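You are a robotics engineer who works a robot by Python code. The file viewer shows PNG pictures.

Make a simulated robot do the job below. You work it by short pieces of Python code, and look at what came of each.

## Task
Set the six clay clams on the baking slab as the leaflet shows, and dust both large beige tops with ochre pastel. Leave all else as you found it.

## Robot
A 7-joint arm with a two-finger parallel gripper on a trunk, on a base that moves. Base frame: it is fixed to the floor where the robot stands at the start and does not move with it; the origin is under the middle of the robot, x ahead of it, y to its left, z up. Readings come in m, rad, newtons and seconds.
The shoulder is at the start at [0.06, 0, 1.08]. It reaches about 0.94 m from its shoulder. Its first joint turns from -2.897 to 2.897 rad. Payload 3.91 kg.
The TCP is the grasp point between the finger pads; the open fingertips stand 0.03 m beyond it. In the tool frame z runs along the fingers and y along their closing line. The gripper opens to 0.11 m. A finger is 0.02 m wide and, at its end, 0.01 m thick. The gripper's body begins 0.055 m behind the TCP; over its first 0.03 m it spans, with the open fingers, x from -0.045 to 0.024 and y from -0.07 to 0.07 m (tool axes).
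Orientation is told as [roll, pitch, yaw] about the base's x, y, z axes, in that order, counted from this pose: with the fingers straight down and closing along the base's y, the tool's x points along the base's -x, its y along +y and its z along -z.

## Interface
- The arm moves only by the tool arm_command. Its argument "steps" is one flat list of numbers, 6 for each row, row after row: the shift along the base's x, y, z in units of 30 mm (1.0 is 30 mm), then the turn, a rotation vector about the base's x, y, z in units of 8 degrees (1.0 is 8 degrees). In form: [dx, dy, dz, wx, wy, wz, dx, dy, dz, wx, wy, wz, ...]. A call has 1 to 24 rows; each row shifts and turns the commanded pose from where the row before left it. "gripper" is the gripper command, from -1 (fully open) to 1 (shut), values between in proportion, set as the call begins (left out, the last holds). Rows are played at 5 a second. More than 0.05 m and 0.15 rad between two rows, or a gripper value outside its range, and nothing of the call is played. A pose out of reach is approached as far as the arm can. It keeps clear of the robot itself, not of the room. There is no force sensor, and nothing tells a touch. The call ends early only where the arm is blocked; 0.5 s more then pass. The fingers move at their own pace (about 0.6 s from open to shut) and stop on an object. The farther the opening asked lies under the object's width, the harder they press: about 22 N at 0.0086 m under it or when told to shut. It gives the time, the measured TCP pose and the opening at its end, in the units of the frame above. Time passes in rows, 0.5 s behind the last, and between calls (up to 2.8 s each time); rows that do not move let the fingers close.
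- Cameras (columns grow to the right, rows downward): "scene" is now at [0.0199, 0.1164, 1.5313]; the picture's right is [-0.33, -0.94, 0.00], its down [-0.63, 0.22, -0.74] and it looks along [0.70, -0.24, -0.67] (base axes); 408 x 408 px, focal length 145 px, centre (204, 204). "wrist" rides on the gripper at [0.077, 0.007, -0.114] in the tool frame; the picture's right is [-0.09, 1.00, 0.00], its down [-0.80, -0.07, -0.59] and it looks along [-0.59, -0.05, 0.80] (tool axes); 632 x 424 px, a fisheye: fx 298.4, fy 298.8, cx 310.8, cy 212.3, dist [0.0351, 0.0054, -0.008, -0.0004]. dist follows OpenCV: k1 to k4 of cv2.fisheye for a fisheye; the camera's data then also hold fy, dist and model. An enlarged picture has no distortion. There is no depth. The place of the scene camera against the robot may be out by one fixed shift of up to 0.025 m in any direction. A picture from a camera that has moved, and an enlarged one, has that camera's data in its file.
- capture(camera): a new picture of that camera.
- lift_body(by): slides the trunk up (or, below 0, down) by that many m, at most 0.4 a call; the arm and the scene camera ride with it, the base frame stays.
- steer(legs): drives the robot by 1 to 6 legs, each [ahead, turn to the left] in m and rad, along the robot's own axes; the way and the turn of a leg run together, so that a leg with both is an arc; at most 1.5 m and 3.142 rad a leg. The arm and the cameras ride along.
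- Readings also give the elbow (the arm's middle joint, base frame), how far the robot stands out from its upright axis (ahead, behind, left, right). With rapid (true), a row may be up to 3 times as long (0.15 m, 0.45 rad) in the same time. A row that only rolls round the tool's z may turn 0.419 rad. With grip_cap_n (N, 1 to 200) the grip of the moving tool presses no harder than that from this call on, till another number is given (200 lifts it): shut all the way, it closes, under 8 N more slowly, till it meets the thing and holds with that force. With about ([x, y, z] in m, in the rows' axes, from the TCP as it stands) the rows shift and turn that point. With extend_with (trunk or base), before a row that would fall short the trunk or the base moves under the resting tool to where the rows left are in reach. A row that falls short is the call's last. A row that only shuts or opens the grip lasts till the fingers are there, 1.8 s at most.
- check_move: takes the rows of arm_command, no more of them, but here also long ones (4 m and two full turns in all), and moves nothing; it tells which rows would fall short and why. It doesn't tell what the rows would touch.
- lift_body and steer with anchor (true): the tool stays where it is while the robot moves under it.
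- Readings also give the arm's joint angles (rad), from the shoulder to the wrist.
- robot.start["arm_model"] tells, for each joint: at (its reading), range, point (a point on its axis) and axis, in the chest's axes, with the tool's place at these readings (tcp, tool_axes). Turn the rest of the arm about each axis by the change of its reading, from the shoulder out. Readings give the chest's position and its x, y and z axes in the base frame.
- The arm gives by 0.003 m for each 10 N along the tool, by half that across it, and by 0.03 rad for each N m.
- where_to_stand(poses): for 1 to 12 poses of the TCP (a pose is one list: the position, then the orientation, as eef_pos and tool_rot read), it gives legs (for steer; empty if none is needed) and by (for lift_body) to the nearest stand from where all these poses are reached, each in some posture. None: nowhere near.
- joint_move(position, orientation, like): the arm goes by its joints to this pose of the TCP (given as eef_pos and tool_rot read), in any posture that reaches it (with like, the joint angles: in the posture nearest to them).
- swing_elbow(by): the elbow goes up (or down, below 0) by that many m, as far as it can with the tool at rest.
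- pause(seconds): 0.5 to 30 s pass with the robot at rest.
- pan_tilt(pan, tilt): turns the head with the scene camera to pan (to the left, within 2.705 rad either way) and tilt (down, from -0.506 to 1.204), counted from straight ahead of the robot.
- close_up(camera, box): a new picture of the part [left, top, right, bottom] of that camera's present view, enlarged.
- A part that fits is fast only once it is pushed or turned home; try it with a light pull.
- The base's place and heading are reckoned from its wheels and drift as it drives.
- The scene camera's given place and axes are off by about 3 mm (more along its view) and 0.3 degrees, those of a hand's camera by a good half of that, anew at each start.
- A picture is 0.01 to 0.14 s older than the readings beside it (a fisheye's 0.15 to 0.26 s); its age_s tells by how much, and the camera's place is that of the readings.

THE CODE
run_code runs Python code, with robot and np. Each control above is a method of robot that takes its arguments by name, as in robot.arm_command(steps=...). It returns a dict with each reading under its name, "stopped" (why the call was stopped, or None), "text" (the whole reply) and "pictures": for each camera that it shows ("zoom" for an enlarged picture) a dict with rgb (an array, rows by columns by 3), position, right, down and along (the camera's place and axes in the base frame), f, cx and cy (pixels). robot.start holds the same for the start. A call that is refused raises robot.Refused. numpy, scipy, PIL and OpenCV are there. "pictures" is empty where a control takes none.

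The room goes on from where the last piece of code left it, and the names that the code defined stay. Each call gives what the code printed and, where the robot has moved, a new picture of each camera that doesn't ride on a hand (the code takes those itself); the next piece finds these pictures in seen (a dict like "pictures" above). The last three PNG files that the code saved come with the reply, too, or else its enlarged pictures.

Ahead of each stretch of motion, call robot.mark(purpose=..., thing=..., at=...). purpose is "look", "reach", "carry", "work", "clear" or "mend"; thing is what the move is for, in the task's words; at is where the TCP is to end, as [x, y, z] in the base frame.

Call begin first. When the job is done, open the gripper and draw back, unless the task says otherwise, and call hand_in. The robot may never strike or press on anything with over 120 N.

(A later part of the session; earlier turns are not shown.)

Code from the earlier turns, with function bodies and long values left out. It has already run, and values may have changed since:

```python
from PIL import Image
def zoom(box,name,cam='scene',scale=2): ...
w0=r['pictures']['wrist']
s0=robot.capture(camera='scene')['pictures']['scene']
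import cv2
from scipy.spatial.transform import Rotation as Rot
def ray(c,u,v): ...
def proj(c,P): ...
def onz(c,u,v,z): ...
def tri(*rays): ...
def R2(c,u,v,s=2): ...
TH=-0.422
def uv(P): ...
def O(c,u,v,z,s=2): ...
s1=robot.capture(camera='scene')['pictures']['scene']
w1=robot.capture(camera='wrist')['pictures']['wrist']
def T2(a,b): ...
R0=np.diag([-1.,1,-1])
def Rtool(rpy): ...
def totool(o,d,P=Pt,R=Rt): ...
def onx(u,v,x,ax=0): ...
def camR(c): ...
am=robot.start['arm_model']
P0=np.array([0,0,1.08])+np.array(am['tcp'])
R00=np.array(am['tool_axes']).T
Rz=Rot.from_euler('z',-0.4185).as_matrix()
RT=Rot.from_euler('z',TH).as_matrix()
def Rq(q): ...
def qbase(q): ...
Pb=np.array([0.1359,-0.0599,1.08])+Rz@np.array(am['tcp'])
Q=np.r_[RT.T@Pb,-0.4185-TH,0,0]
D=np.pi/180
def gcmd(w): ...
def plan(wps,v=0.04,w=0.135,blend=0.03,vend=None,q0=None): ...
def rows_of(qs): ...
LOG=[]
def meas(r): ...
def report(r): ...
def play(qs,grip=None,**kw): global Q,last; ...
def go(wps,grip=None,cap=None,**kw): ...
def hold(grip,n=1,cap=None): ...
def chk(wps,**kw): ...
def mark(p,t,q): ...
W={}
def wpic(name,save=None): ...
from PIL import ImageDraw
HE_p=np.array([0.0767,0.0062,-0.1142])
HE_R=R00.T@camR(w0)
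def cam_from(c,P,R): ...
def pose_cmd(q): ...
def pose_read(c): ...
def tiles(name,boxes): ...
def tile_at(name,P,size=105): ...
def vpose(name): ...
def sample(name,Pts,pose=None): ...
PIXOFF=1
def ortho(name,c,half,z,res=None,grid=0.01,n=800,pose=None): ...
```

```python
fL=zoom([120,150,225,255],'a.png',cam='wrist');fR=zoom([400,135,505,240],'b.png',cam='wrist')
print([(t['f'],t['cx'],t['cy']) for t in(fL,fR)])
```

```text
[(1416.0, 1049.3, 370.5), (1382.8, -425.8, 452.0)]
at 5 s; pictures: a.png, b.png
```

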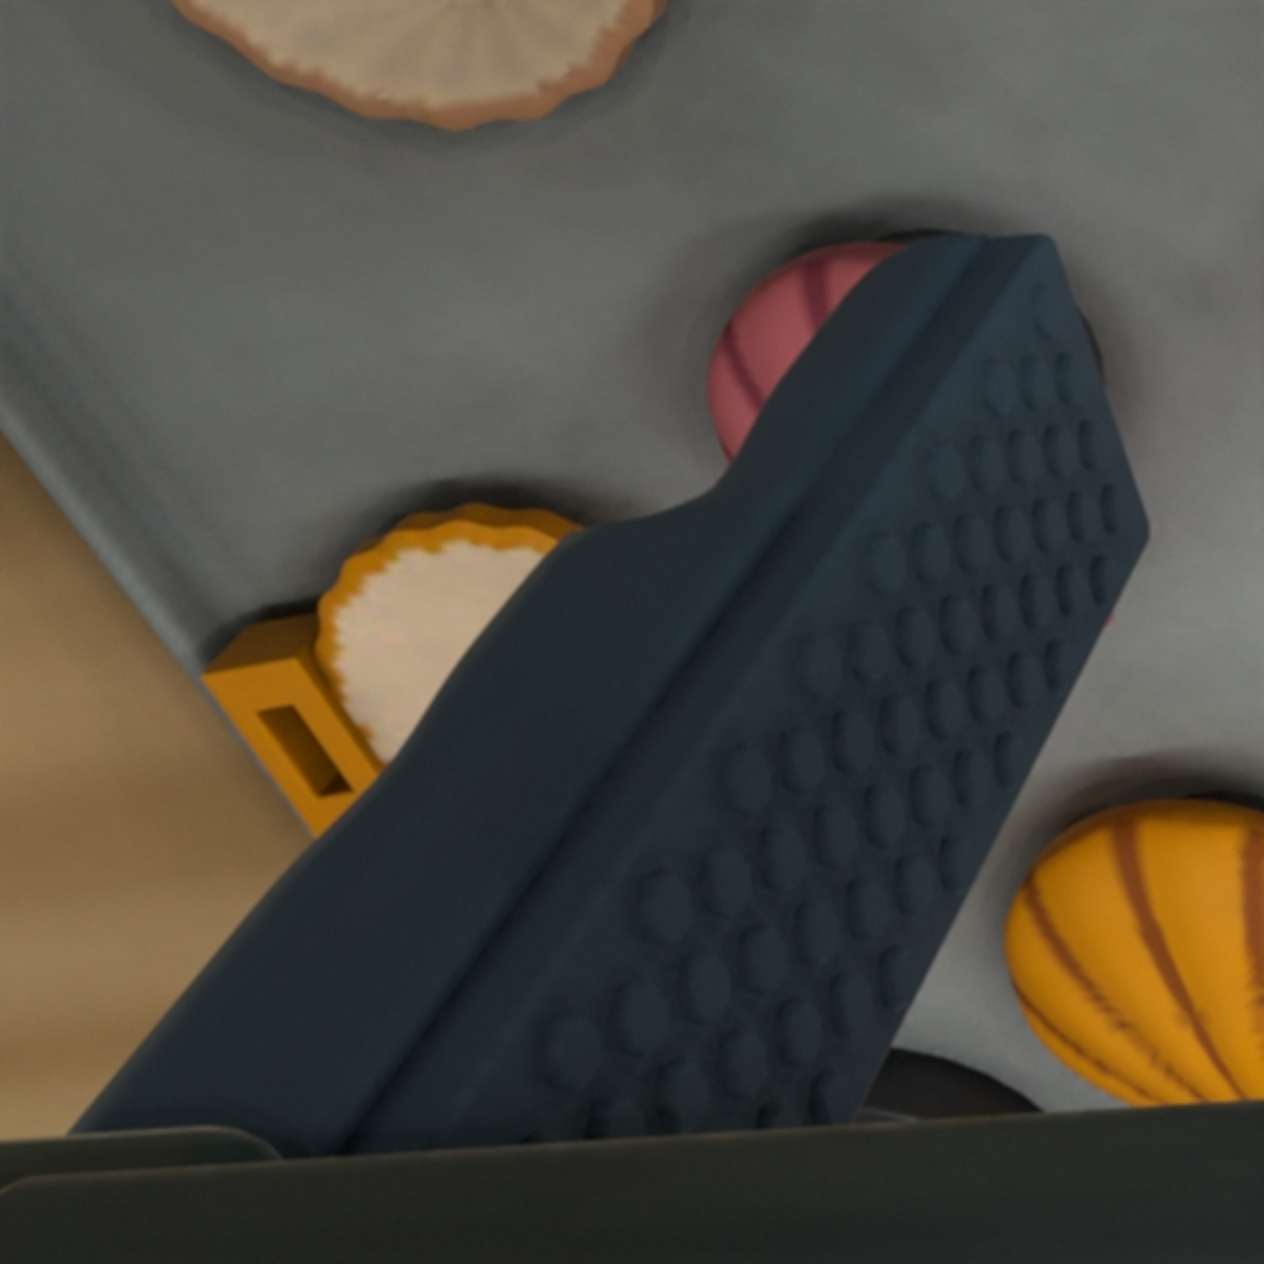

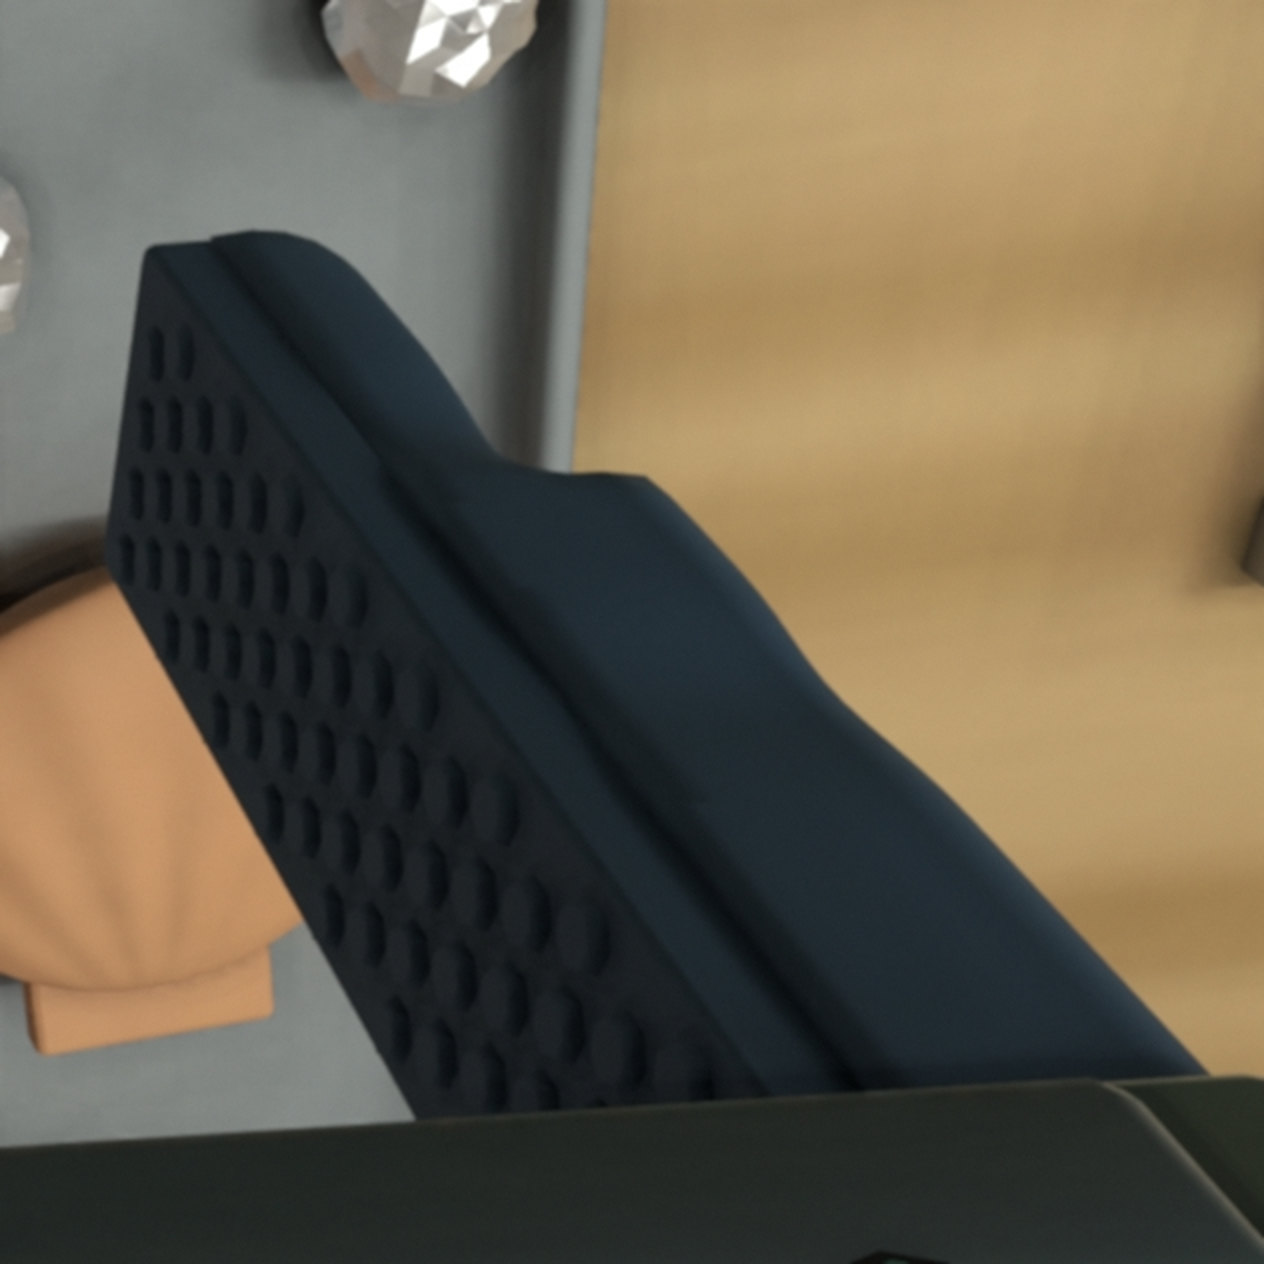

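```python
from scipy.optimize import least_squares
def pr(t,P,R,X,s=2): return proj(cam_from(t,P,R),X)*s   # pixel coords with corner origin, scaled
obsF=[(fL,(1,-1),(1051,234)),(fL,(-1,-1),(1152,532)),(fR,(1,1),(145,247)),(fR,(-1,1),(104,555))]
edges=[(fL,(1,-1),(428,1148)),(fL,(-1,-1),(853,1122)),(fR,(1,1),(775,1092)),(fR,(-1,1),(417,1120))]
def resid(x,free):
    P=HE_p+x[:3];R=Rot.from_rotvec(x[3:6]).as_matrix()@HE_R;hw=.01+x[6];zt=.03+x[7];g=.0551+x[8];out=[]
    for t,(sx,sy),p in obsF: out+=list((pr(t,P,R,np.array([sx*hw,sy*g,zt]))-np.array(p)-.5)/2.)
    for t,(sx,sy),p in edges:
        a=pr(t,P,R,np.array([sx*hw,sy*g,zt]));b=pr(t,P,R,np.array([sx*hw,sy*g,-.03]));d=(b-a)/np.linalg.norm(b-a)
        e=np.array(p)+.5-a;out.append((d[0]*e[1]-d[1]*e[0])/4.)
    out+=list(x[:3]/.002)+list(x[3:6]/.003)+[x[6]/.001,x[7]/free,x[8]/.0003]
    return out
for free in(1e-5,.002):
    s=least_squares(resid,np.zeros(9),args=(free,),x_scale=1e-3);print((s.x*1e3).round(2),np.round(s.fun,1))
```

```text
[-3.8   1.18  3.59  1.19  6.56 -2.66 -0.42 -0.    0.32] [-0.  -0.3 -0.5  0.   0.1 -1.7 -0.   1.2  1.7 -0.7 -1.8  1.6 -1.9  0.6
  1.8  0.4  2.2 -0.9 -0.4 -0.   1.1]
[-3.91  1.17  1.92  1.21  6.42 -2.66 -0.43 -1.92  0.23] [-0.1 -0.3 -0.5  0.   0.2 -1.7 -0.   1.2  1.7 -0.7 -1.8  1.6 -2.   0.6
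  1.   0.4  2.1 -0.9 -0.4 -1.   0.8]
at 5 s; pictures: none, as the robot has not moved
```

```python
HE_p0,HE_R0=HE_p.copy(),HE_R.copy()
HE_p=HE_p0+np.array([-3.85,1.17,2.8])*1e-3;HE_R=Rot.from_rotvec(np.array([1.2,6.5,-2.66])*1e-3).as_matrix()@HE_R0
def back(name,ti,u,v,z,s=2):
    t=W[name]['tiles'][ti] if ti is not None else W[name]
    o,d=ray(cam_from(t,*vpose(name)),(u+.5)/s,(v+.5)/s);return o+d*(z-o[2])/d[2]
print(back('a1',6,497,310,.870),back('a1',6,494,538,.872))
c=back('a1',6,497,310,.870)
go([[c[0],c[1],.945,-6*D]],grip=.06)
wpic('a2','a.png');
tiles('a2',[[x,y,x+130,y+130] for y in(10,125) for x in(70,180,290,390)])
ortho('a2',c[:2]+[.01,0],(.05,.06),.870,n=1200)[0].save('b.png')
ortho('a1',c[:2]+[.01,0],(.05,.06),.870,n=1200)[0].save('c.png')
```

```text
[ 0.7476 -0.1513  0.87  ] [ 0.7743 -0.1547  0.872 ]
t 6.5 cmd [ 0.7476 -0.1513  0.945 ] [-6.  0.  0.] | meas-cmd mm [-0.8  0.3 -0.2] rot mrad [-4.2 -1.6 -1.3] grip 0.0602 stopped None
   joints [-0.024, 0.73, -0.443, 1.6, 0.372, 0.894, -0.447] elbow [ 0.4863 -0.006   1.3416] chest z 1.0808
at 7 s; pictures: scene, a.png, b.png, c.png
```

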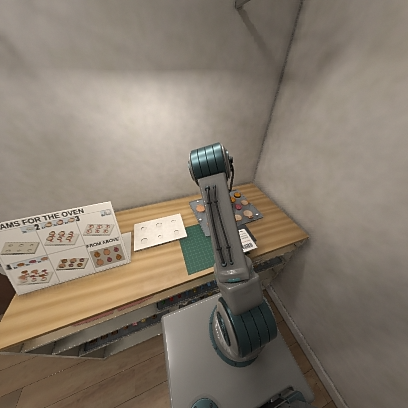

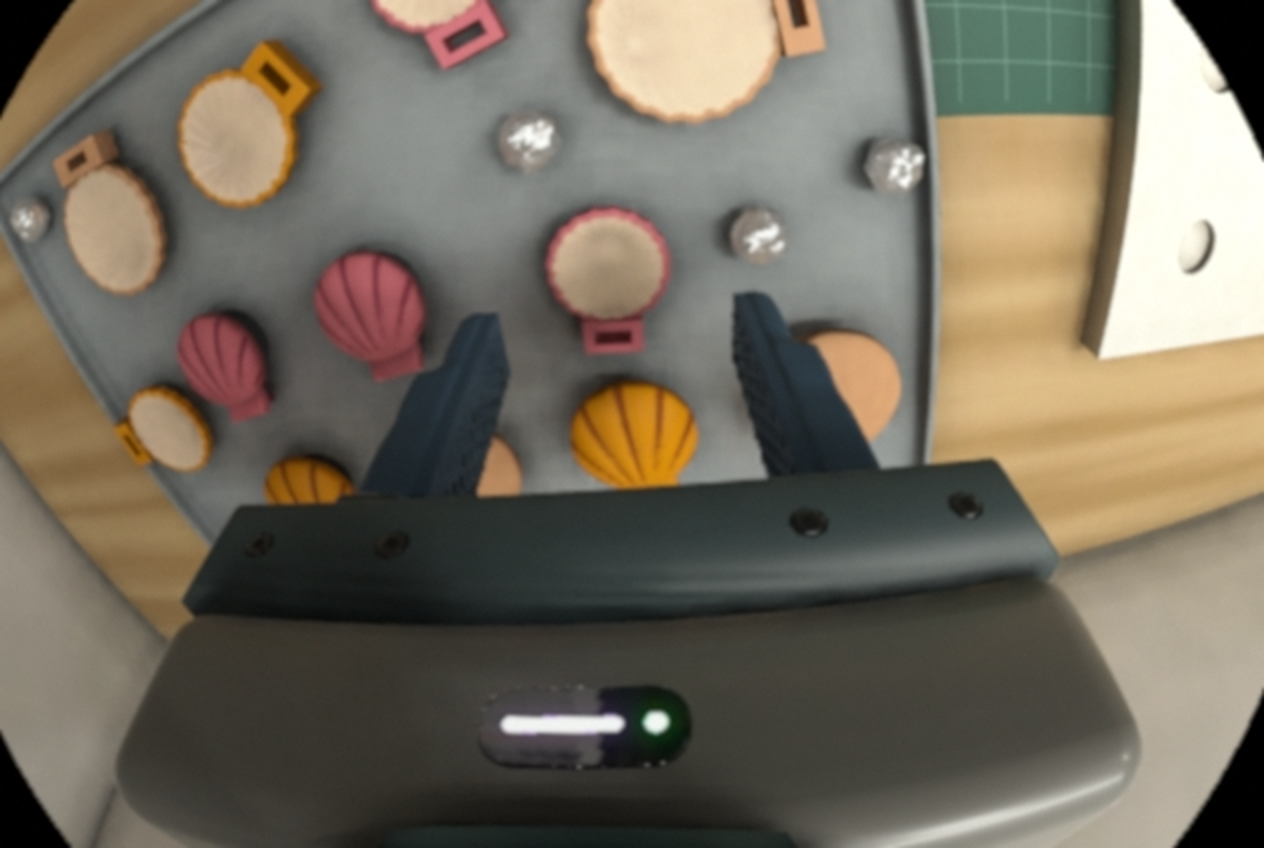

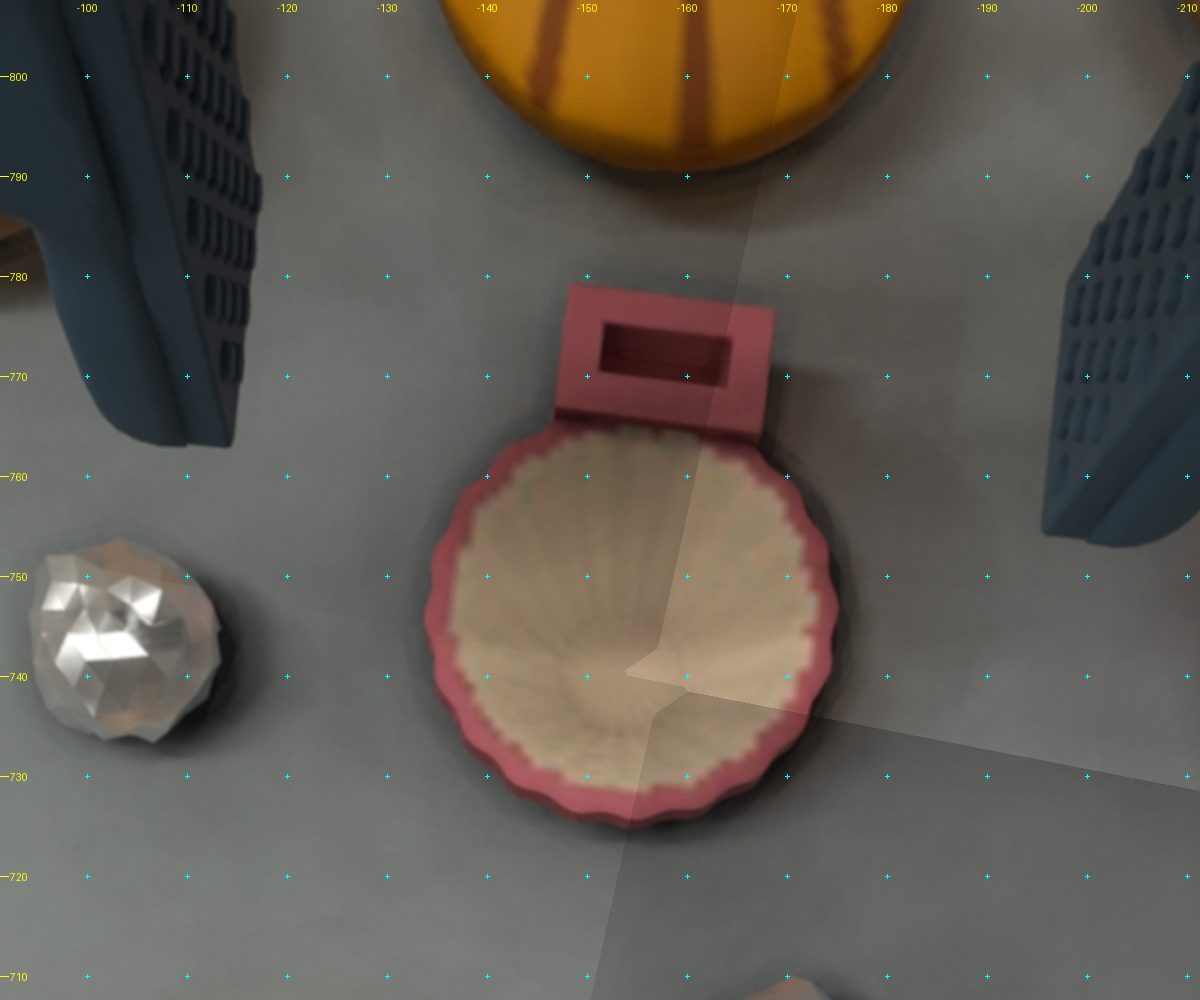

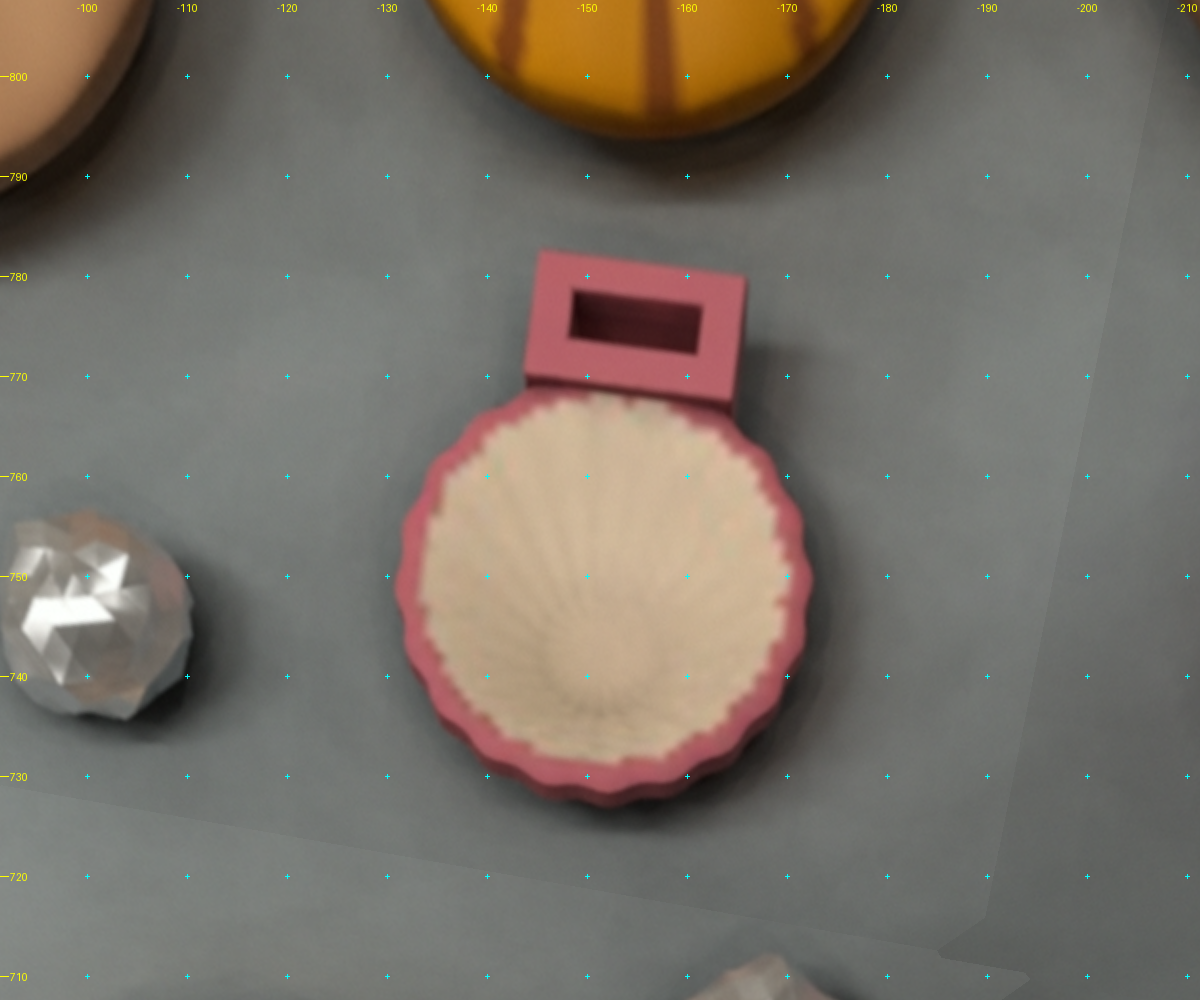

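```python
def occl(name,Pts,held=None):
    v=W[name];P,R=vpose(name);Rt_=R@HE_R.T
    d=(Pts-P)@Rt_;o=HE_p;g=v['grip']/2
    boxes=[((-.05,-.075,-.135),(.028,.075,-.051)),((-.014,g-.002,-.06),(.014,g+.02,.033)),((-.014,-g-.02,-.06),(.014,-g+.002,.033))]
    if v.get('held'): boxes.append(v['held'])
    m=np.zeros(Pts.shape[:-1],bool)
    for lo,hi in boxes:
        t1=(np.array(lo)-o)/d;t2=(np.array(hi)-o)/d
        m|=np.minimum(t1,t2).max(-1)<np.maximum(t1,t2).min(-1)
    p=proj(cam_from(v,P,R),Pts)
    m|=(p[...,0]<3)|(p[...,0]>629)|(p[...,1]<3)|(p[...,1]>421)|(np.hypot(p[...,0]-311,p[...,1]-212)>325)
    return m
def grid_pts(us,vs,z): return np.stack([np.repeat(us[:,None],len(vs),1),np.repeat(vs[None],len(us),0),np.full((len(us),len(vs)),z)],-1)
def match(n1,n2,c,half,z,res=.00025,ps=9,sr=28,nmax=150,q=.03,excl=(),thr=.9):
    out=[]
    ims=[];ms=[]
    for n in(n1,n2):
        _,a,us,vs=ortho(n,c,half,z,res=res,grid=None)
        g=np.log(cv2.cvtColor(a,cv2.COLOR_RGB2GRAY).astype(np.float32)+10)
        ims.append(cv2.GaussianBlur(g,(0,0),1.0));ms.append(occl(n,grid_pts(us,vs,z)))
    G=grid_pts(us,vs,z);m=ms[0]|ms[1]
    for (eu,ev,er) in excl: m|=np.hypot(G[...,0]-eu,G[...,1]-ev)<er
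    m=cv2.dilate(m.astype(np.uint8),np.ones((2*ps+5,2*ps+5),np.uint8))
    k=ps+sr+2;m[:k]=1;m[-k:]=1;m[:,:k]=1;m[:,-k:]=1
    f=cv2.goodFeaturesToTrack(ims[0],nmax,q,10,mask=(1-m)*255,blockSize=7)
    if f is None: return out
    for x,y in f[:,0].astype(int):
        T=ims[0][y-ps:y+ps+1,x-ps:x+ps+1];S=ims[1][y-ps-sr:y+ps+sr+1,x-ps-sr:x+ps+sr+1]
        C=cv2.matchTemplate(S,T,cv2.TM_CCOEFF_NORMED);j,i=np.unravel_index(C.argmax(),C.shape)
        if C[j,i]<thr or min(i,j)<1 or max(i,j)>2*sr-1: continue
        C2=C.copy();C2[max(0,j-4):j+5,max(0,i-4):i+5]=0
        if 1-C2.max()<1.5*(1-C[j,i]): continue
        di=.5*(C[j,i-1]-C[j,i+1])/(C[j,i-1]-2*C[j,i]+C[j,i+1]);dj=.5*(C[j-1,i]-C[j+1,i])/(C[j-1,i]-2*C[j,i]+C[j+1,i])
        A=np.array([us[y],vs[x],z]);B=A-np.array([(j+dj-sr)*res,(i+di-sr)*res,0])
        def dirc(n,X):
            P,R=vpose(n);d=R.T@(X-P);return d/np.linalg.norm(d)
        out.append(dict(X=A,obs=[(n1,dirc(n1,A)),(n2,dirc(n2,B))],shift=B-A))
    return out
BALLS=[(.728,-.052,.016),(.745,-.101,.016),(.70,-.168,.016),(.65,-.394,.018)]
M=match('a1','a2',(.73,-.2),(.13,.24),.868,excl=BALLS)+match('a1','a2',(.73,.05),(.13,.10),.860,excl=BALLS,res=.0004)
print(len(M))
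im,a,us,vs=ortho('a1',(.73,-.14),(.13,.30),.868,res=.0005,grid=None)
d=ImageDraw.Draw(im)
for m in M:
    x=(vs[0]-m['X'][1])/.0005;y=(us[0]-m['X'][0])/.0005
    d.ellipse([x-2,y-2,x+2,y+2],outline=(0,255,0));d.line([x,y,x-m['shift'][1]/.0005*3,y-m['shift'][0]/.0005*3],fill=(255,0,0))
im.save('a.png')
for n in('a1','a2'):
    P,R=pose_read(W[n]);Rt_=R@HE_R0.T;print(n,'tcp from cam reading',(P-Rt_@HE_p0-W[n]['Q'][:3])*1e3,Rot.from_matrix(Rt_@Rq(W[n]['Q']).T).as_rotvec()*1e3)
```

```text
60
a1 tcp from cam reading [-0.3147 -1.1443  1.2223] [-1.3194  3.8904  6.046 ]
a2 tcp from cam reading [-1.4682  0.826   1.5328] [-4.6858  0.4574  1.8565]
at 7 s; pictures: a.png
```

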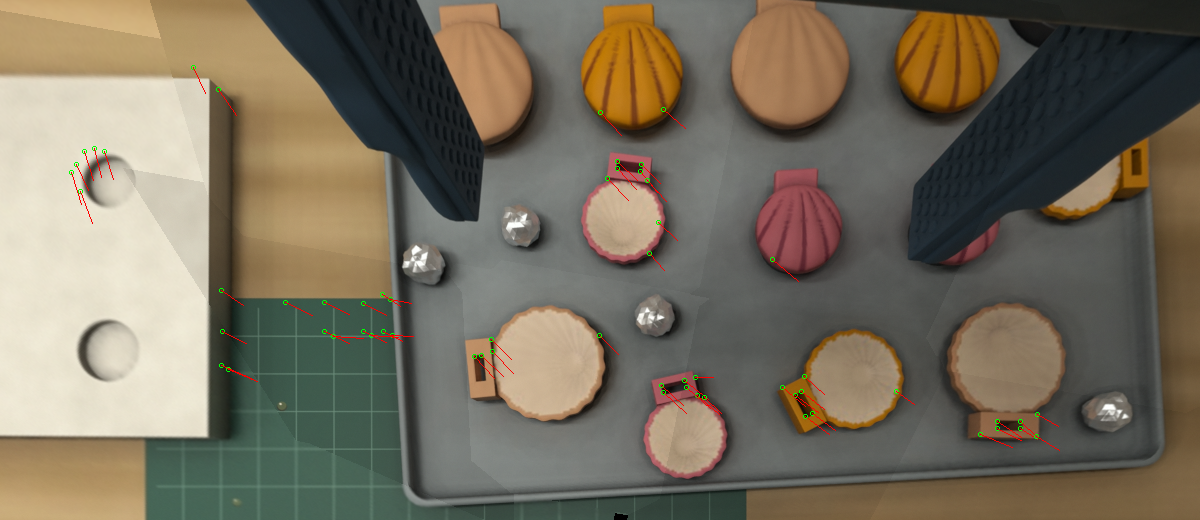

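```python
from scipy.sparse import lil_matrix
def reading_dev(n):
    v=W[n];q=v['Q']
    P,R=pose_read(v);Rt_=R@HE_R0.T;a=np.r_[P-Rt_@HE_p0-q[:3],Rot.from_matrix(Rt_@Rq(q).T).as_rotvec()]
    P,Rm=meas(v['r']);b=np.r_[P-q[:3],Rot.from_matrix(Rm@Rq(q).T).as_rotvec()]
    return a,b
def BA(names,pts,planes=None,verbose=True,sc=(.0015,.005),sr=(.0006,.0015),sig=4e-4,commit=True):
    global HE_p,HE_R
    nv=len(names);idx={n:i for i,n in enumerate(names)}
    pts=[p for p in pts if all(n in idx for n,_ in p['obs'])]
    groups=sorted({p['plane'] for p in pts if p.get('plane')});gi={g:i for i,g in enumerate(groups)}
    o1=9+6*nv;o2=o1+len(groups)
    x0=np.r_[np.zeros(o1),[np.mean([p['X'][2] for p in pts if p.get('plane')==g]) for g in groups],np.concatenate([p['X'] for p in pts])]
    oi=np.array([idx[n] for p in pts for n,_ in p['obs']]);pi=np.array([k for k,p in enumerate(pts) for _ in p['obs']]);od=np.array([d for p in pts for _,d in p['obs']])
    e1=np.cross(od,[0,1,0]);e1/=np.linalg.norm(e1,axis=1)[:,None];e2=np.cross(od,e1)
    osig=np.array([p.get('sig',sig) for p in pts for _ in p['obs']])
    rd=np.array([np.mean(reading_dev(n),0) for n in names])
    pk=np.array([k for k,p in enumerate(pts) if p.get('plane')],int);pg=np.array([gi[pts[k]['plane']] for k in pk],int)
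    SC=np.repeat(sc,3);SR=np.repeat(sr,3)
    def poses(x):
        hp=HE_p0+x[:3];hR=Rot.from_rotvec(x[3:6]).as_matrix()@HE_R0;Ps=[];Rs=[]
        for i,n in enumerate(names):
            q=W[n]['Q'];d=x[9+6*i:15+6*i];Rt_=Rot.from_rotvec(d[3:]).as_matrix()@Rq(q)
            Ps.append(q[:3]+d[:3]+Rt_@hp);Rs.append(Rt_@hR)
        return np.array(Ps),np.array(Rs),hp,hR
    def fing(x):
        P=HE_p0+x[:3];R=Rot.from_rotvec(x[3:6]).as_matrix()@HE_R0;hw=.01+x[6];zt=.03+x[7];g=.0551+x[8];out=[]
        for t,(sx,sy),p in obsF: out+=list((pr(t,P,R,np.array([sx*hw,sy*g,zt]))-np.array(p)-.5)/2.)
        for t,(sx,sy),p in edges:
            a=pr(t,P,R,np.array([sx*hw,sy*g,zt]));b=pr(t,P,R,np.array([sx*hw,sy*g,-.03]));d=(b-a)/np.linalg.norm(b-a)
            e=np.array(p)+.5-a;out.append((d[0]*e[1]-d[1]*e[0])/6.)
        return out+list(x[:3]/.002)+list(x[3:6]/.003)+[x[6]/.001,x[7]/.0006,x[8]/.0003]
    def f(x):
        Ps,Rs,_,_=poses(x);X=x[o2:].reshape(-1,3)
        d=np.einsum('nji,nj->ni',Rs[oi],X[pi]-Ps[oi]);d/=np.linalg.norm(d,axis=1)[:,None]
        r=np.c_[(d*e1).sum(1),(d*e2).sum(1)]/osig[:,None]
        m=np.linalg.norm(r,axis=1)+1e-12;r=r*(np.sqrt(4*np.log1p(m*m/4))/m)[:,None]
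        dv=x[9:o1].reshape(-1,6)
        return np.r_[r.ravel(),(dv/SC).ravel(),((dv-rd)/SR).ravel(),(X[pk,2]-x[o1+pg])/.0002 if len(pk) else [],fing(x)]
    nr=len(f(x0));S=lil_matrix((nr,len(x0)),dtype=int)
    for k in range(len(oi)):
        S[2*k:2*k+2,:6]=1;S[2*k:2*k+2,9+6*oi[k]:15+6*oi[k]]=1;S[2*k:2*k+2,o2+3*pi[k]:o2+3*pi[k]+3]=1
    b=2*len(oi)
    for k in range(6*nv): S[b+k,9+k]=1;S[b+6*nv+k,9+k]=1
    b+=12*nv
    for j,k in enumerate(pk): S[b+j,o2+3*k+2]=1;S[b+j,o1+pg[j]]=1
    S[b+len(pk):,:9]=1
    from scipy.optimize._numdiff import approx_derivative,group_columns
    from scipy.sparse.linalg import spsolve
    import scipy.sparse as sp
    grp=group_columns(S);x=x0;lam=1e-6;r=f(x)
    for it in range(60):
        J=approx_derivative(f,x,method='2-point',abs_step=1e-7,sparsity=(S,grp));H=(J.T@J).tocsc();g=J.T@r
        while True:
            dx=-spsolve(H+lam*sp.diags(H.diagonal()),g);rn=f(x+dx)
            if rn@rn<=r@r or lam>1e3: break
            lam*=10
        gain=r@r-rn@rn;x=x+dx;r=rn;lam=max(lam/10,1e-9)
        if abs(gain)<1e-3: break
    Ps,Rs,hp,hR=poses(x);X=x[o2:].reshape(-1,3)
    rr=np.linalg.norm(r[:2*len(oi)].reshape(-1,2),axis=1)
    if verbose:
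        print('HE',(x[:9]*1e3).round(2),'median res',np.median(rr).round(2),'n',len(rr),'its',it)
        for i,n in enumerate(names): print(n,'dev',(x[9+6*i:15+6*i]*1e3).round(1),'read',(rd[i]*1e3).round(1))
        print({g:round(x[o1+i],4) for g,i in gi.items()})
    if commit:
        HE_p,HE_R=hp,hR
        for i,n in enumerate(names): W[n]['pose']=(Ps[i],Rs[i]);W[n]['dev']=x[9+6*i:15+6*i]
        for k,p in enumerate(pts): p['X']=X[k];p['res']=rr[pi==k].max()
    return x
M=[m for m in M if m['X'][1]<.03]
for m in M:
    if m['X'][1]>-.03 and m['X'][0]<.705 and m['X'][1]<.02: m['plane']='mat'
x=BA(['a1','a2'],M)
for m in sorted(M,key=lambda m:m['X'][1]): print(m['X'],round(m['res'],1),m.get('plane',''))
```

```text
code21:56: MatrixRankWarning: Matrix is exactly singular
  dx=-spsolve(H+lam*sp.diags(H.diagonal()),g);rn=f(x+dx)
HE [nan nan nan nan nan nan nan nan nan] median res nan n 96 its 59
a1 dev [nan nan nan nan nan nan] read [-0.5 -1.4  1.  -1.   3.5  5.7]
a2 dev [nan nan nan nan nan nan] read [-1.1  0.6  0.7 -4.4 -0.6  0.3]
{'mat': np.float64(nan)}
[nan nan nan] nan 
[nan nan nan] nan 
[nan nan nan] nan 
[nan nan nan] nan 
[nan nan nan] nan 
[nan nan nan] nan 
[nan nan nan] nan 
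[nan nan nan] nan 
[nan nan nan] nan 
[nan nan nan] nan 
[nan nan nan] nan 
[nan nan nan] nan 
[nan nan nan] nan 
[nan nan nan] nan 
[nan nan nan] nan 
[nan nan nan] nan 
[nan nan nan] nan 
[nan nan nan] nan 
[nan nan nan] nan 
[nan nan nan] nan 
[nan nan nan] nan 
[nan nan nan] nan 
[nan nan nan] nan 
[nan nan nan] nan 
[nan nan nan] nan 
[nan nan nan] nan 
[nan nan nan] nan 
[nan nan nan] nan 
[nan nan nan] nan 
[nan nan nan] nan 
[nan nan nan] nan mat
[nan nan nan] nan mat
[nan nan nan] nan 
[nan nan nan] nan 
[nan nan nan] nan 
[nan nan nan] nan 
[nan nan nan] nan 
[nan nan nan] nan 
[nan nan nan] nan 
[nan nan nan] nan 
[nan nan nan] nan 
[nan nan nan] nan 
[nan nan nan] nan 
[nan nan nan] nan mat
[nan nan nan] nan mat
[nan nan nan] nan 
[nan nan nan] nan 
[nan nan nan] nan
at 7 s; pictures: none, as the robot has not moved
```

```python
HE_p=HE_p0+np.array([-3.85,1.17,2.8])*1e-3;HE_R=Rot.from_rotvec(np.array([1.2,6.5,-2.66])*1e-3).as_matrix()@HE_R0
for n in W: W[n].pop('pose',None)
M=match('a1','a2',(.73,-.2),(.13,.24),.868,excl=BALLS)+match('a1','a2',(.73,.05),(.13,.10),.860,excl=BALLS,res=.0004)
M=[m for m in M if m['X'][1]<.03]
print(np.isnan([m['obs'][1][1] for m in M]).any(), np.array([m['X'] for m in M]).dtype)
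import scipy;print(scipy.__version__)
from scipy.optimize._numdiff import approx_derivative,group_columns
S=lil_matrix((2,2),dtype=int);S[0,0]=1;S[1,1]=1
print(approx_derivative(lambda x:x*.5,np.zeros(2),method='2-point',abs_step=1e-7,sparsity=(S,group_columns(S))).toarray())
```

```text
False float64
1.16.1
[[0.5 0. ]
 [0.  0.5]]
at 7 s; pictures: none, as the robot has not moved
```

```python
import scipy.sparse as sp
from scipy.sparse.linalg import spsolve
def BA(names,pts,verbose=True,sc=(.0015,.005),sr=(.0006,.0015),sig=4e-4,commit=True):
    global HE_p,HE_R
    nv=len(names);idx={n:i for i,n in enumerate(names)}
    pts=[p for p in pts if sum(n in idx for n,_ in p['obs'])>=2]
    groups=sorted({p['plane'] for p in pts if p.get('plane')});gi={g:i for i,g in enumerate(groups)}
    o1=9+6*nv;o2=o1+len(groups)
    x0=np.r_[np.zeros(o1),[np.mean([p['X'][2] for p in pts if p.get('plane')==g]) for g in groups],np.concatenate([p['X'] for p in pts])]
    x0[:3]=HE_p-HE_p0;x0[3:6]=Rot.from_matrix(HE_R@HE_R0.T).as_rotvec()
    for i,n in enumerate(names): x0[9+6*i:15+6*i]=W[n].get('dev',np.zeros(6))
    ob=[(idx[n],k,d,p.get('sig',sig)) for k,p in enumerate(pts) for n,d in p['obs'] if n in idx]
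    oi=np.array([o[0] for o in ob]);pi=np.array([o[1] for o in ob]);od=np.array([o[2] for o in ob]);osig=np.array([o[3] for o in ob])
    e1=np.cross(od,[0,1,0]);e1/=np.linalg.norm(e1,axis=1)[:,None];e2=np.cross(od,e1)
    rd=np.array([np.mean(reading_dev(n),0) for n in names])
    pk=np.array([k for k,p in enumerate(pts) if p.get('plane')],int);pg=np.array([gi[pts[k]['plane']] for k in pk],int)
    SC=np.repeat(sc,3);SR=np.repeat(sr,3)
    RQ=np.array([Rq(W[n]['Q']) for n in names]);PQ=np.array([W[n]['Q'][:3] for n in names])
    def poses(x):
        hp=HE_p0+x[:3];hR=Rot.from_rotvec(x[3:6]).as_matrix()@HE_R0
        dv=x[9:o1].reshape(-1,6);Rt_=Rot.from_rotvec(dv[:,3:]).as_matrix()@RQ
        return PQ+dv[:,:3]+Rt_@hp,Rt_@hR,hp,hR
    def fing(x):
        P=HE_p0+x[:3];R=Rot.from_rotvec(x[3:6]).as_matrix()@HE_R0;hw=.01+x[6];zt=.03+x[7];g=.0551+x[8];out=[]
        for t,(sx,sy),p in obsF: out+=list((pr(t,P,R,np.array([sx*hw,sy*g,zt]))-np.array(p)-.5)/2.)
        for t,(sx,sy),p in edges:
            a=pr(t,P,R,np.array([sx*hw,sy*g,zt]));b=pr(t,P,R,np.array([sx*hw,sy*g,-.03]));d=(b-a)/np.linalg.norm(b-a)
            e=np.array(p)+.5-a;out.append((d[0]*e[1]-d[1]*e[0])/6.)
        return out+list(x[:3]/.002)+list(x[3:6]/.003)+[x[6]/.001,x[7]/.0006,x[8]/.0003]
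    def f(x):
        Ps,Rs,_,_=poses(x);X=x[o2:].reshape(-1,3)
        d=np.einsum('nji,nj->ni',Rs[oi],X[pi]-Ps[oi]);d/=np.linalg.norm(d,axis=1)[:,None]
        r=np.c_[(d*e1).sum(1),(d*e2).sum(1)]/osig[:,None]
        m=np.linalg.norm(r,axis=1)+1e-9;r=r*(np.sqrt(4*np.log1p(m*m/4))/m)[:,None]
        dv=x[9:o1].reshape(-1,6)
        return np.r_[r.ravel(),(dv/SC).ravel(),((dv-rd)/SR).ravel(),(X[pk,2]-x[o1+pg])/.0002,fing(x)]
    nr=len(f(x0));S=lil_matrix((nr,len(x0)),dtype=int)
    for k in range(len(oi)):
        S[2*k:2*k+2,:6]=1;S[2*k:2*k+2,9+6*oi[k]:15+6*oi[k]]=1;S[2*k:2*k+2,o2+3*pi[k]:o2+3*pi[k]+3]=1
    b=2*len(oi)
    for k in range(6*nv): S[b+k,9+k]=1;S[b+6*nv+k,9+k]=1
    b+=12*nv
    for j,k in enumerate(pk): S[b+j,o2+3*k+2]=1;S[b+j,o1+pg[j]]=1
    S[b+len(pk):,:9]=1
    S=S.tocsr();grp=group_columns(S);x=x0;lam=1e-6;r=f(x)
    for it in range(80):
        J=approx_derivative(f,x,method='2-point',abs_step=1e-7,sparsity=(S,grp));H=(J.T@J).tocsc();g=J.T@r
        ok=False
        while lam<1e3:
            dx=-spsolve((H+sp.diags(lam*H.diagonal()+1e4)).tocsc(),g);rn=f(x+dx)
            if rn@rn<=r@r: ok=True;break
            lam*=10
        if not ok: break
        gain=r@r-rn@rn;x=x+dx;r=rn;lam=max(lam/10,1e-9)
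        if gain<1e-3: break
    Ps,Rs,hp,hR=poses(x);X=x[o2:].reshape(-1,3)
    rr=np.linalg.norm(r[:2*len(oi)].reshape(-1,2),axis=1)
    if verbose:
        print('HE',(x[:9]*1e3).round(2),'median res',np.median(rr).round(2),'n',len(rr),'its',it)
        for i,n in enumerate(names):
            if verbose is True or n in verbose: print(n,'dev',(x[9+6*i:15+6*i]*1e3).round(1),'read',(rd[i]*1e3).round(1))
        print({g:round(float(x[o1+i]),4) for g,i in gi.items()})
    if commit and np.isfinite(x).all():
        HE_p,HE_R=hp,hR
        for i,n in enumerate(names): W[n]['pose']=(Ps[i],Rs[i]);W[n]['dev']=x[9+6*i:15+6*i].copy()
        for k,p in enumerate(pts): p['X']=X[k].copy();p['res']=rr[pi==k].max()
    return x
for n in W: W[n].pop('dev',None)
x=BA(['a1','a2'],M)
for m in sorted(M,key=lambda m:m['X'][1]): print(m['X'],round(m['res'],1),m.get('plane',''))
```

```text
HE [-3.81  1.31  3.31  1.84  6.63 -2.18 -0.46 -0.29  0.31] median res 0.46 n 96 its 33
a1 dev [-1.3 -1.8 -0.  -1.5  3.8  5.5] read [-0.5 -1.4  1.  -1.   3.5  5.7]
a2 dev [-0.   1.   1.4 -4.  -0.3 -0.1] read [-1.1  0.6  0.7 -4.4 -0.6  0.3]
{}
[ 0.6508 -0.3574  0.8734] 0.1 
[ 0.6398 -0.3567  0.8739] 0.0 
[ 0.6438 -0.3503  0.8718] 0.1 
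[ 0.647  -0.3492  0.8732] 2.9 
[ 0.644  -0.3379  0.8737] 1.5 
[ 0.6471 -0.337   0.8746] 0.5 
[ 0.6405 -0.3281  0.8754] 3.4 
[ 0.6618 -0.289   0.8718] 0.0 
[ 0.6507 -0.2467  0.8739] 0.3 
[ 0.6492 -0.2435  0.8741] 0.2 
[ 0.6685 -0.2428  0.8733] 1.4 
[ 0.6612 -0.2413  0.8739] 0.7 
[ 0.6595 -0.2384  0.8737] 0.3 
[ 0.663  -0.2322  0.8739] 0.4 
[ 0.724  -0.2261  0.8774] 0.7 
[ 0.6583 -0.1943  0.8701] 2.3 
[ 0.6591 -0.1908  0.873 ] 0.2 
[ 0.6699 -0.1907  0.8637] 4.2 
[ 0.6627 -0.1852  0.8745] 0.1 
[ 0.6663 -0.1844  0.8737] 1.2 
[ 0.6602 -0.174   0.8741] 0.8 
[ 0.7962 -0.1733  0.877 ] 1.1 
[ 0.6638 -0.1731  0.8732] 0.1 
[ 0.744  -0.1713  0.8723] 0.8 
[ 0.7302 -0.1667  0.8692] 0.4 
[ 0.7634 -0.1655  0.874 ] 0.8 
[ 0.7715 -0.1626  0.8741] 0.8 
[ 0.7684 -0.162   0.8728] 0.6 
[ 0.7728 -0.1511  0.8745] 1.1 
[ 0.7692 -0.1509  0.8744] 0.4 
[ 0.7629 -0.1462  0.8772] 0.2 
[ 0.7937 -0.1427  0.8781] 1.1 
[ 0.6885 -0.1422  0.8715] 0.5 
[ 0.6802 -0.0902  0.8733] 0.5 
[ 0.6865 -0.0891  0.8709] 1.0 
[ 0.6784 -0.085   0.8725] 1.5 
[ 0.6779 -0.0811  0.8726] 0.1 
[ 0.6929 -0.0318  0.8536] 2.4 
[ 0.693  -0.0313  0.8539] 2.5 
[ 0.712  -0.0308  0.8537] 2.2 
[ 0.7116 -0.0307  0.8542] 2.4 
[ 0.693  -0.0207  0.8524] 0.5 
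[ 0.7074 -0.0207  0.8526] 0.6 
[ 0.6927 -0.0206  0.8524] 0.5 
[ 0.6926 -0.0009  0.8524] 0.3 
[ 0.6926 -0.0009  0.8523] 0.3 
[ 0.7078 -0.0007  0.8521] 0.3 
[0.7077 0.0194 0.8521] 0.1
at 7 s; pictures: none, as the robot has not moved
```

```python
def mont(ims,ncol,name):
    w=max(i.width for i in ims);h=max(i.height for i in ims);nr=-(-len(ims)//ncol)
    M_=Image.new('RGB',(w*ncol,h*nr))
    for k,i in enumerate(ims): M_.paste(i,((k%ncol)*w,(k//ncol)*h))
    M_.save(name)
mont([ortho('a2',(.752,-.154),.035,.873,n=700)[0],ortho('a1',(.752,-.154),.035,.873,n=700)[0]],2,'a.png')
mont([ortho('a1',(.674,-.112),.04,.873,n=700)[0],ortho('a1',(.665,-.262),.04,.873,n=700)[0]],2,'b.png')
# side views of the parts
tA=W['a2']['tiles'][tile_at('a2',[.70,-.35,.865],80)];tB=W['a2']['tiles'][tile_at('a2',[.765,-.35,.87],90)]
mont([Image.fromarray(t['rgb']) for t in(tA,tB)],2,'c.png')
```

```text
at 7 s; pictures: a.png, b.png, c.png
```

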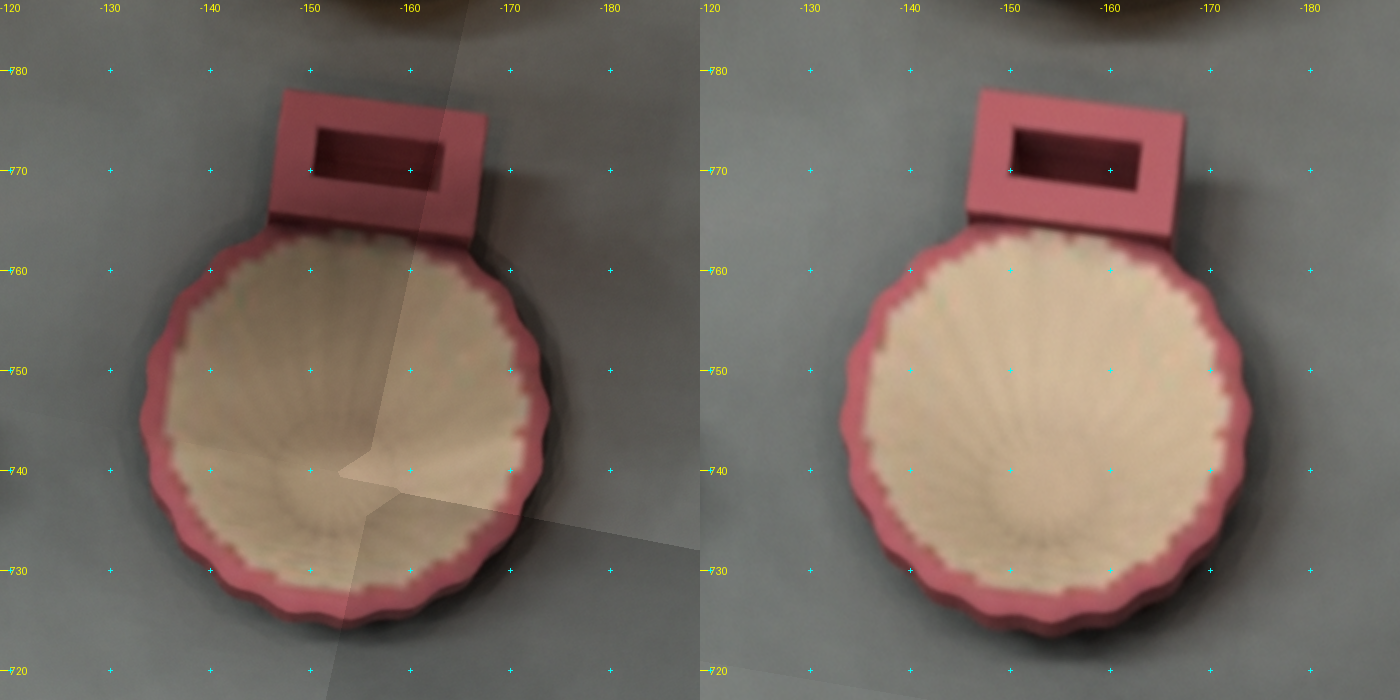

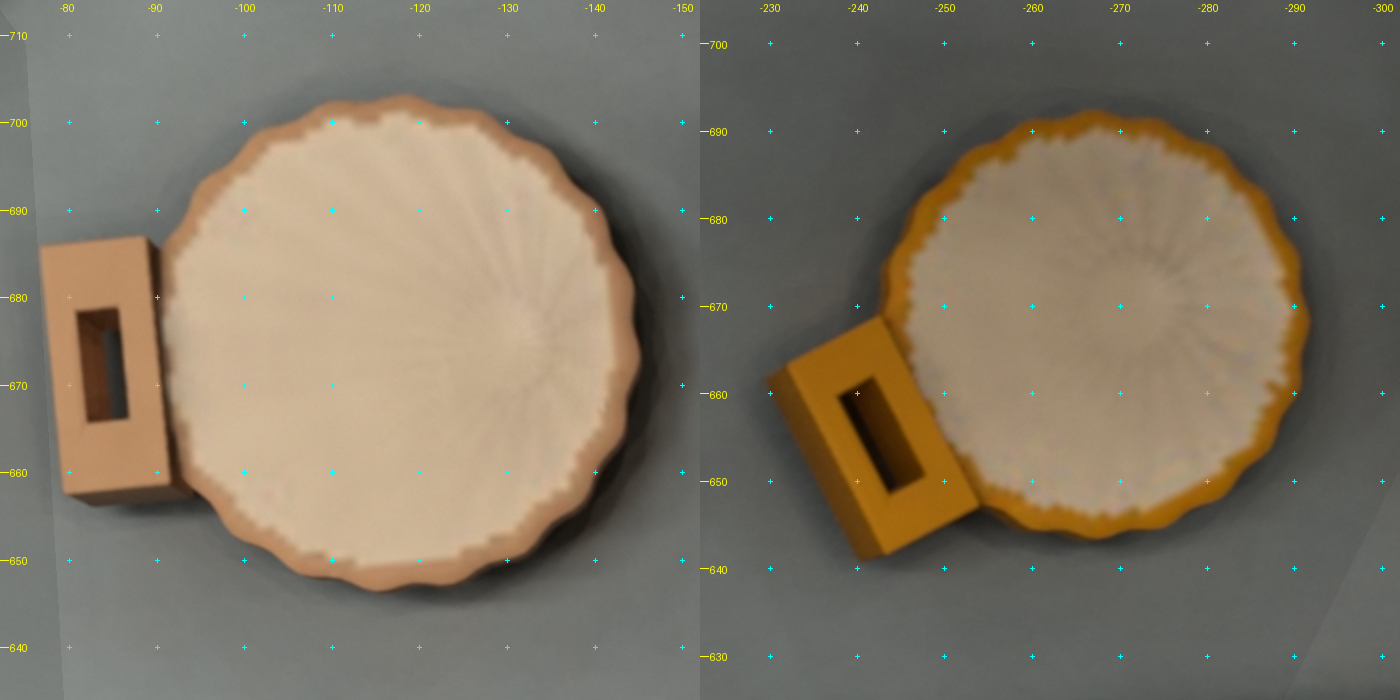

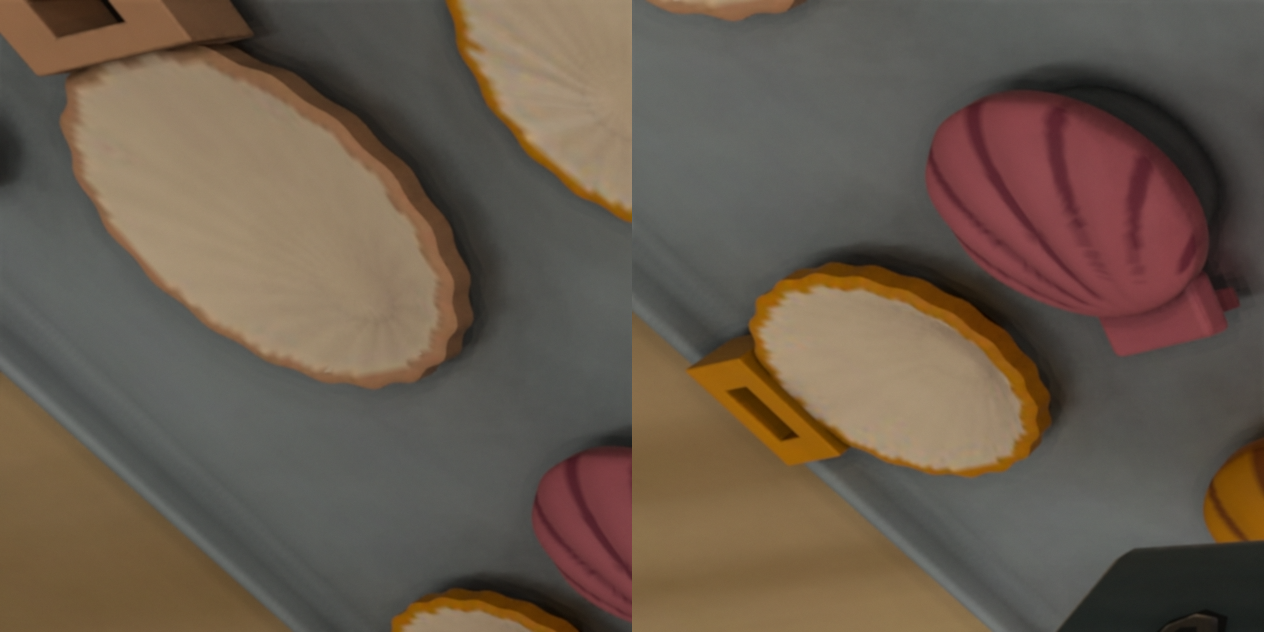

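```python
from scipy.ndimage import map_coordinates,gaussian_filter
from scipy.optimize import minimize
RAD={'P':.020,'O':.024,'B':.028}
def rect(cx,hx,hy,n=14,sides='fblr',trim=.85):
    t=np.linspace(-trim,trim,n);P=[];N=[]
    if 'b' in sides: P+=[(cx+hx,a*hy) for a in t];N+=[(1,0)]*n
    if 'f' in sides: P+=[(cx-hx,a*hy) for a in t];N+=[(-1,0)]*n
    m=max(4,int(n*min(1,hx/hy)));t=np.linspace(-trim,trim,m)
    if 'l' in sides: P+=[(cx+a*hx,hy) for a in t];N+=[(0,1)]*m
    if 'r' in sides: P+=[(cx+a*hx,-hy) for a in t];N+=[(0,-1)]*m
    return np.array(P),np.array(N,float)
def rot2(a): return np.array([[np.cos(a),-np.sin(a)],[np.sin(a),np.cos(a)]])
def grads(a,sig):
    L=np.log(a.astype(np.float32)+15)
    return [-gaussian_filter(L,(sig,sig,0),order=(1,0,0)),-gaussian_filter(L,(sig,sig,0),order=(0,1,0))]
def edge_score(G,us,vs,P,N,pol):
    res=us[0]-us[1];y=(us[0]-P[:,0])/res;x=(vs[0]-P[:,1])/res
    g=np.stack([map_coordinates(G[0][...,c],[y,x],order=1)*N[:,0]+map_coordinates(G[1][...,c],[y,x],order=1)*N[:,1] for c in range(3)],1)
    s=np.where(pol==0,np.linalg.norm(g,axis=1)/1.7,np.maximum(0,pol*g.mean(1)))
    return np.sqrt(s+1e-4).mean()
def fit_slot(name,k,c,yaw,z,rng=.004,arng=5,scale=False):
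    # c: rim centre guess; returns rim centre, yaw
    R_=RAD[k];off=R_+.005;s0=np.array(c[:2])+rot2(yaw)@[off,0]
    im,a,us,vs=ortho(name,s0,.026,z,res=.0001,grid=None)
    P1,N1=rect(0,.0024,.0064);P2,N2=rect(0,.006,R_/2,n=20)
    P=np.r_[P1,P2];N=np.r_[N1,N2];pol=np.r_[np.ones(len(P1)),np.zeros(len(P2))]
    def sc(x,G,PP=P,NN=N,pp=pol):
        Rr=rot2(yaw+x[2]*D);s=1+(x[3]*.01 if len(x)>3 else 0)
        return -edge_score(G,us,vs,s0+x[:2]*1e-3+s*PP@Rr.T,NN@Rr.T,pp)
    g=np.log(a.mean(2)+15.);gs=gaussian_filter(g,3)
    T=np.ones((90,170),np.float32)
    G=grads(a,5);best=None
    for du in np.arange(-rng,rng+1e-9,.001)*1e3:
        for dv in np.arange(-rng,rng+1e-9,.001)*1e3:
            s=sc(np.array([du,dv,0]),G)
            if best is None or s<best[0]: best=(s,np.array([du,dv,0.]))
    x=best[1]
    for sg in(4,1.5):
        if sg<2 and scale: x=np.r_[x,0]
        G=grads(a,sg);x=minimize(sc,x,args=(G,),method='Nelder-Mead',options=dict(initial_simplex=np.r_[[x],x+np.diag([.3,.3,arng*.3*sg/4,1][:len(x)])],xatol=.005,fatol=1e-6)).x
    s=s0+x[:2]*1e-3;y=yaw+x[2]*D
    d=ImageDraw.Draw(im)
    for p in s+P@rot2(y).T:
        px=(vs[0]-p[1])/.0001;py=(us[0]-p[0])/.0001;d.ellipse([px-1,py-1,px+1,py+1],fill=(0,255,0))
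    return dict(c=s-rot2(y)@[off,0],slot=s,yaw=y,im=im,score=-sc(x,G),scale=x[3] if scale else 0)
BOT={'P1':((.746,-.1537),-6.7),'P2':((.638,-.1865),11.3),'B1':((.6754,-.1169),95.3),'O1':((.6684,-.268),117),'B2':((.676,-.345),180)}
ims=[]
for n,(c,y) in list(BOT.items()):
    f=fit_slot('a1',n[0],c,y*D,.874,scale=True);ims.append(f['im']);print(n,f['c'],round(f['yaw']/D,1),round(f['score'],3),round(f['scale'],1));BOT[n]=(f['c'],f['yaw']/D)
f=fit_slot('a2','P',BOT['P1'][0],-6.7*D,.874,scale=True);ims.append(f['im']);print(f['c'],f['yaw']/D,f['scale'])
mont(ims,3,'a.png')
```

```text
P1 [ 0.7455 -0.1536] -6.9 0.265 2.5
P2 [ 0.6389 -0.185 ] 13.3 0.284 2.5
B1 [ 0.6754 -0.117 ] 95.8 0.302 1.6
O1 [ 0.6685 -0.2682] 117.8 0.288 1.1
B2 [ 0.6784 -0.3438] 178.9 0.251 1.4
[ 0.7455 -0.1536] -7.1975117560939195 2.685154965299623
at 7 s; pictures: a.png
```

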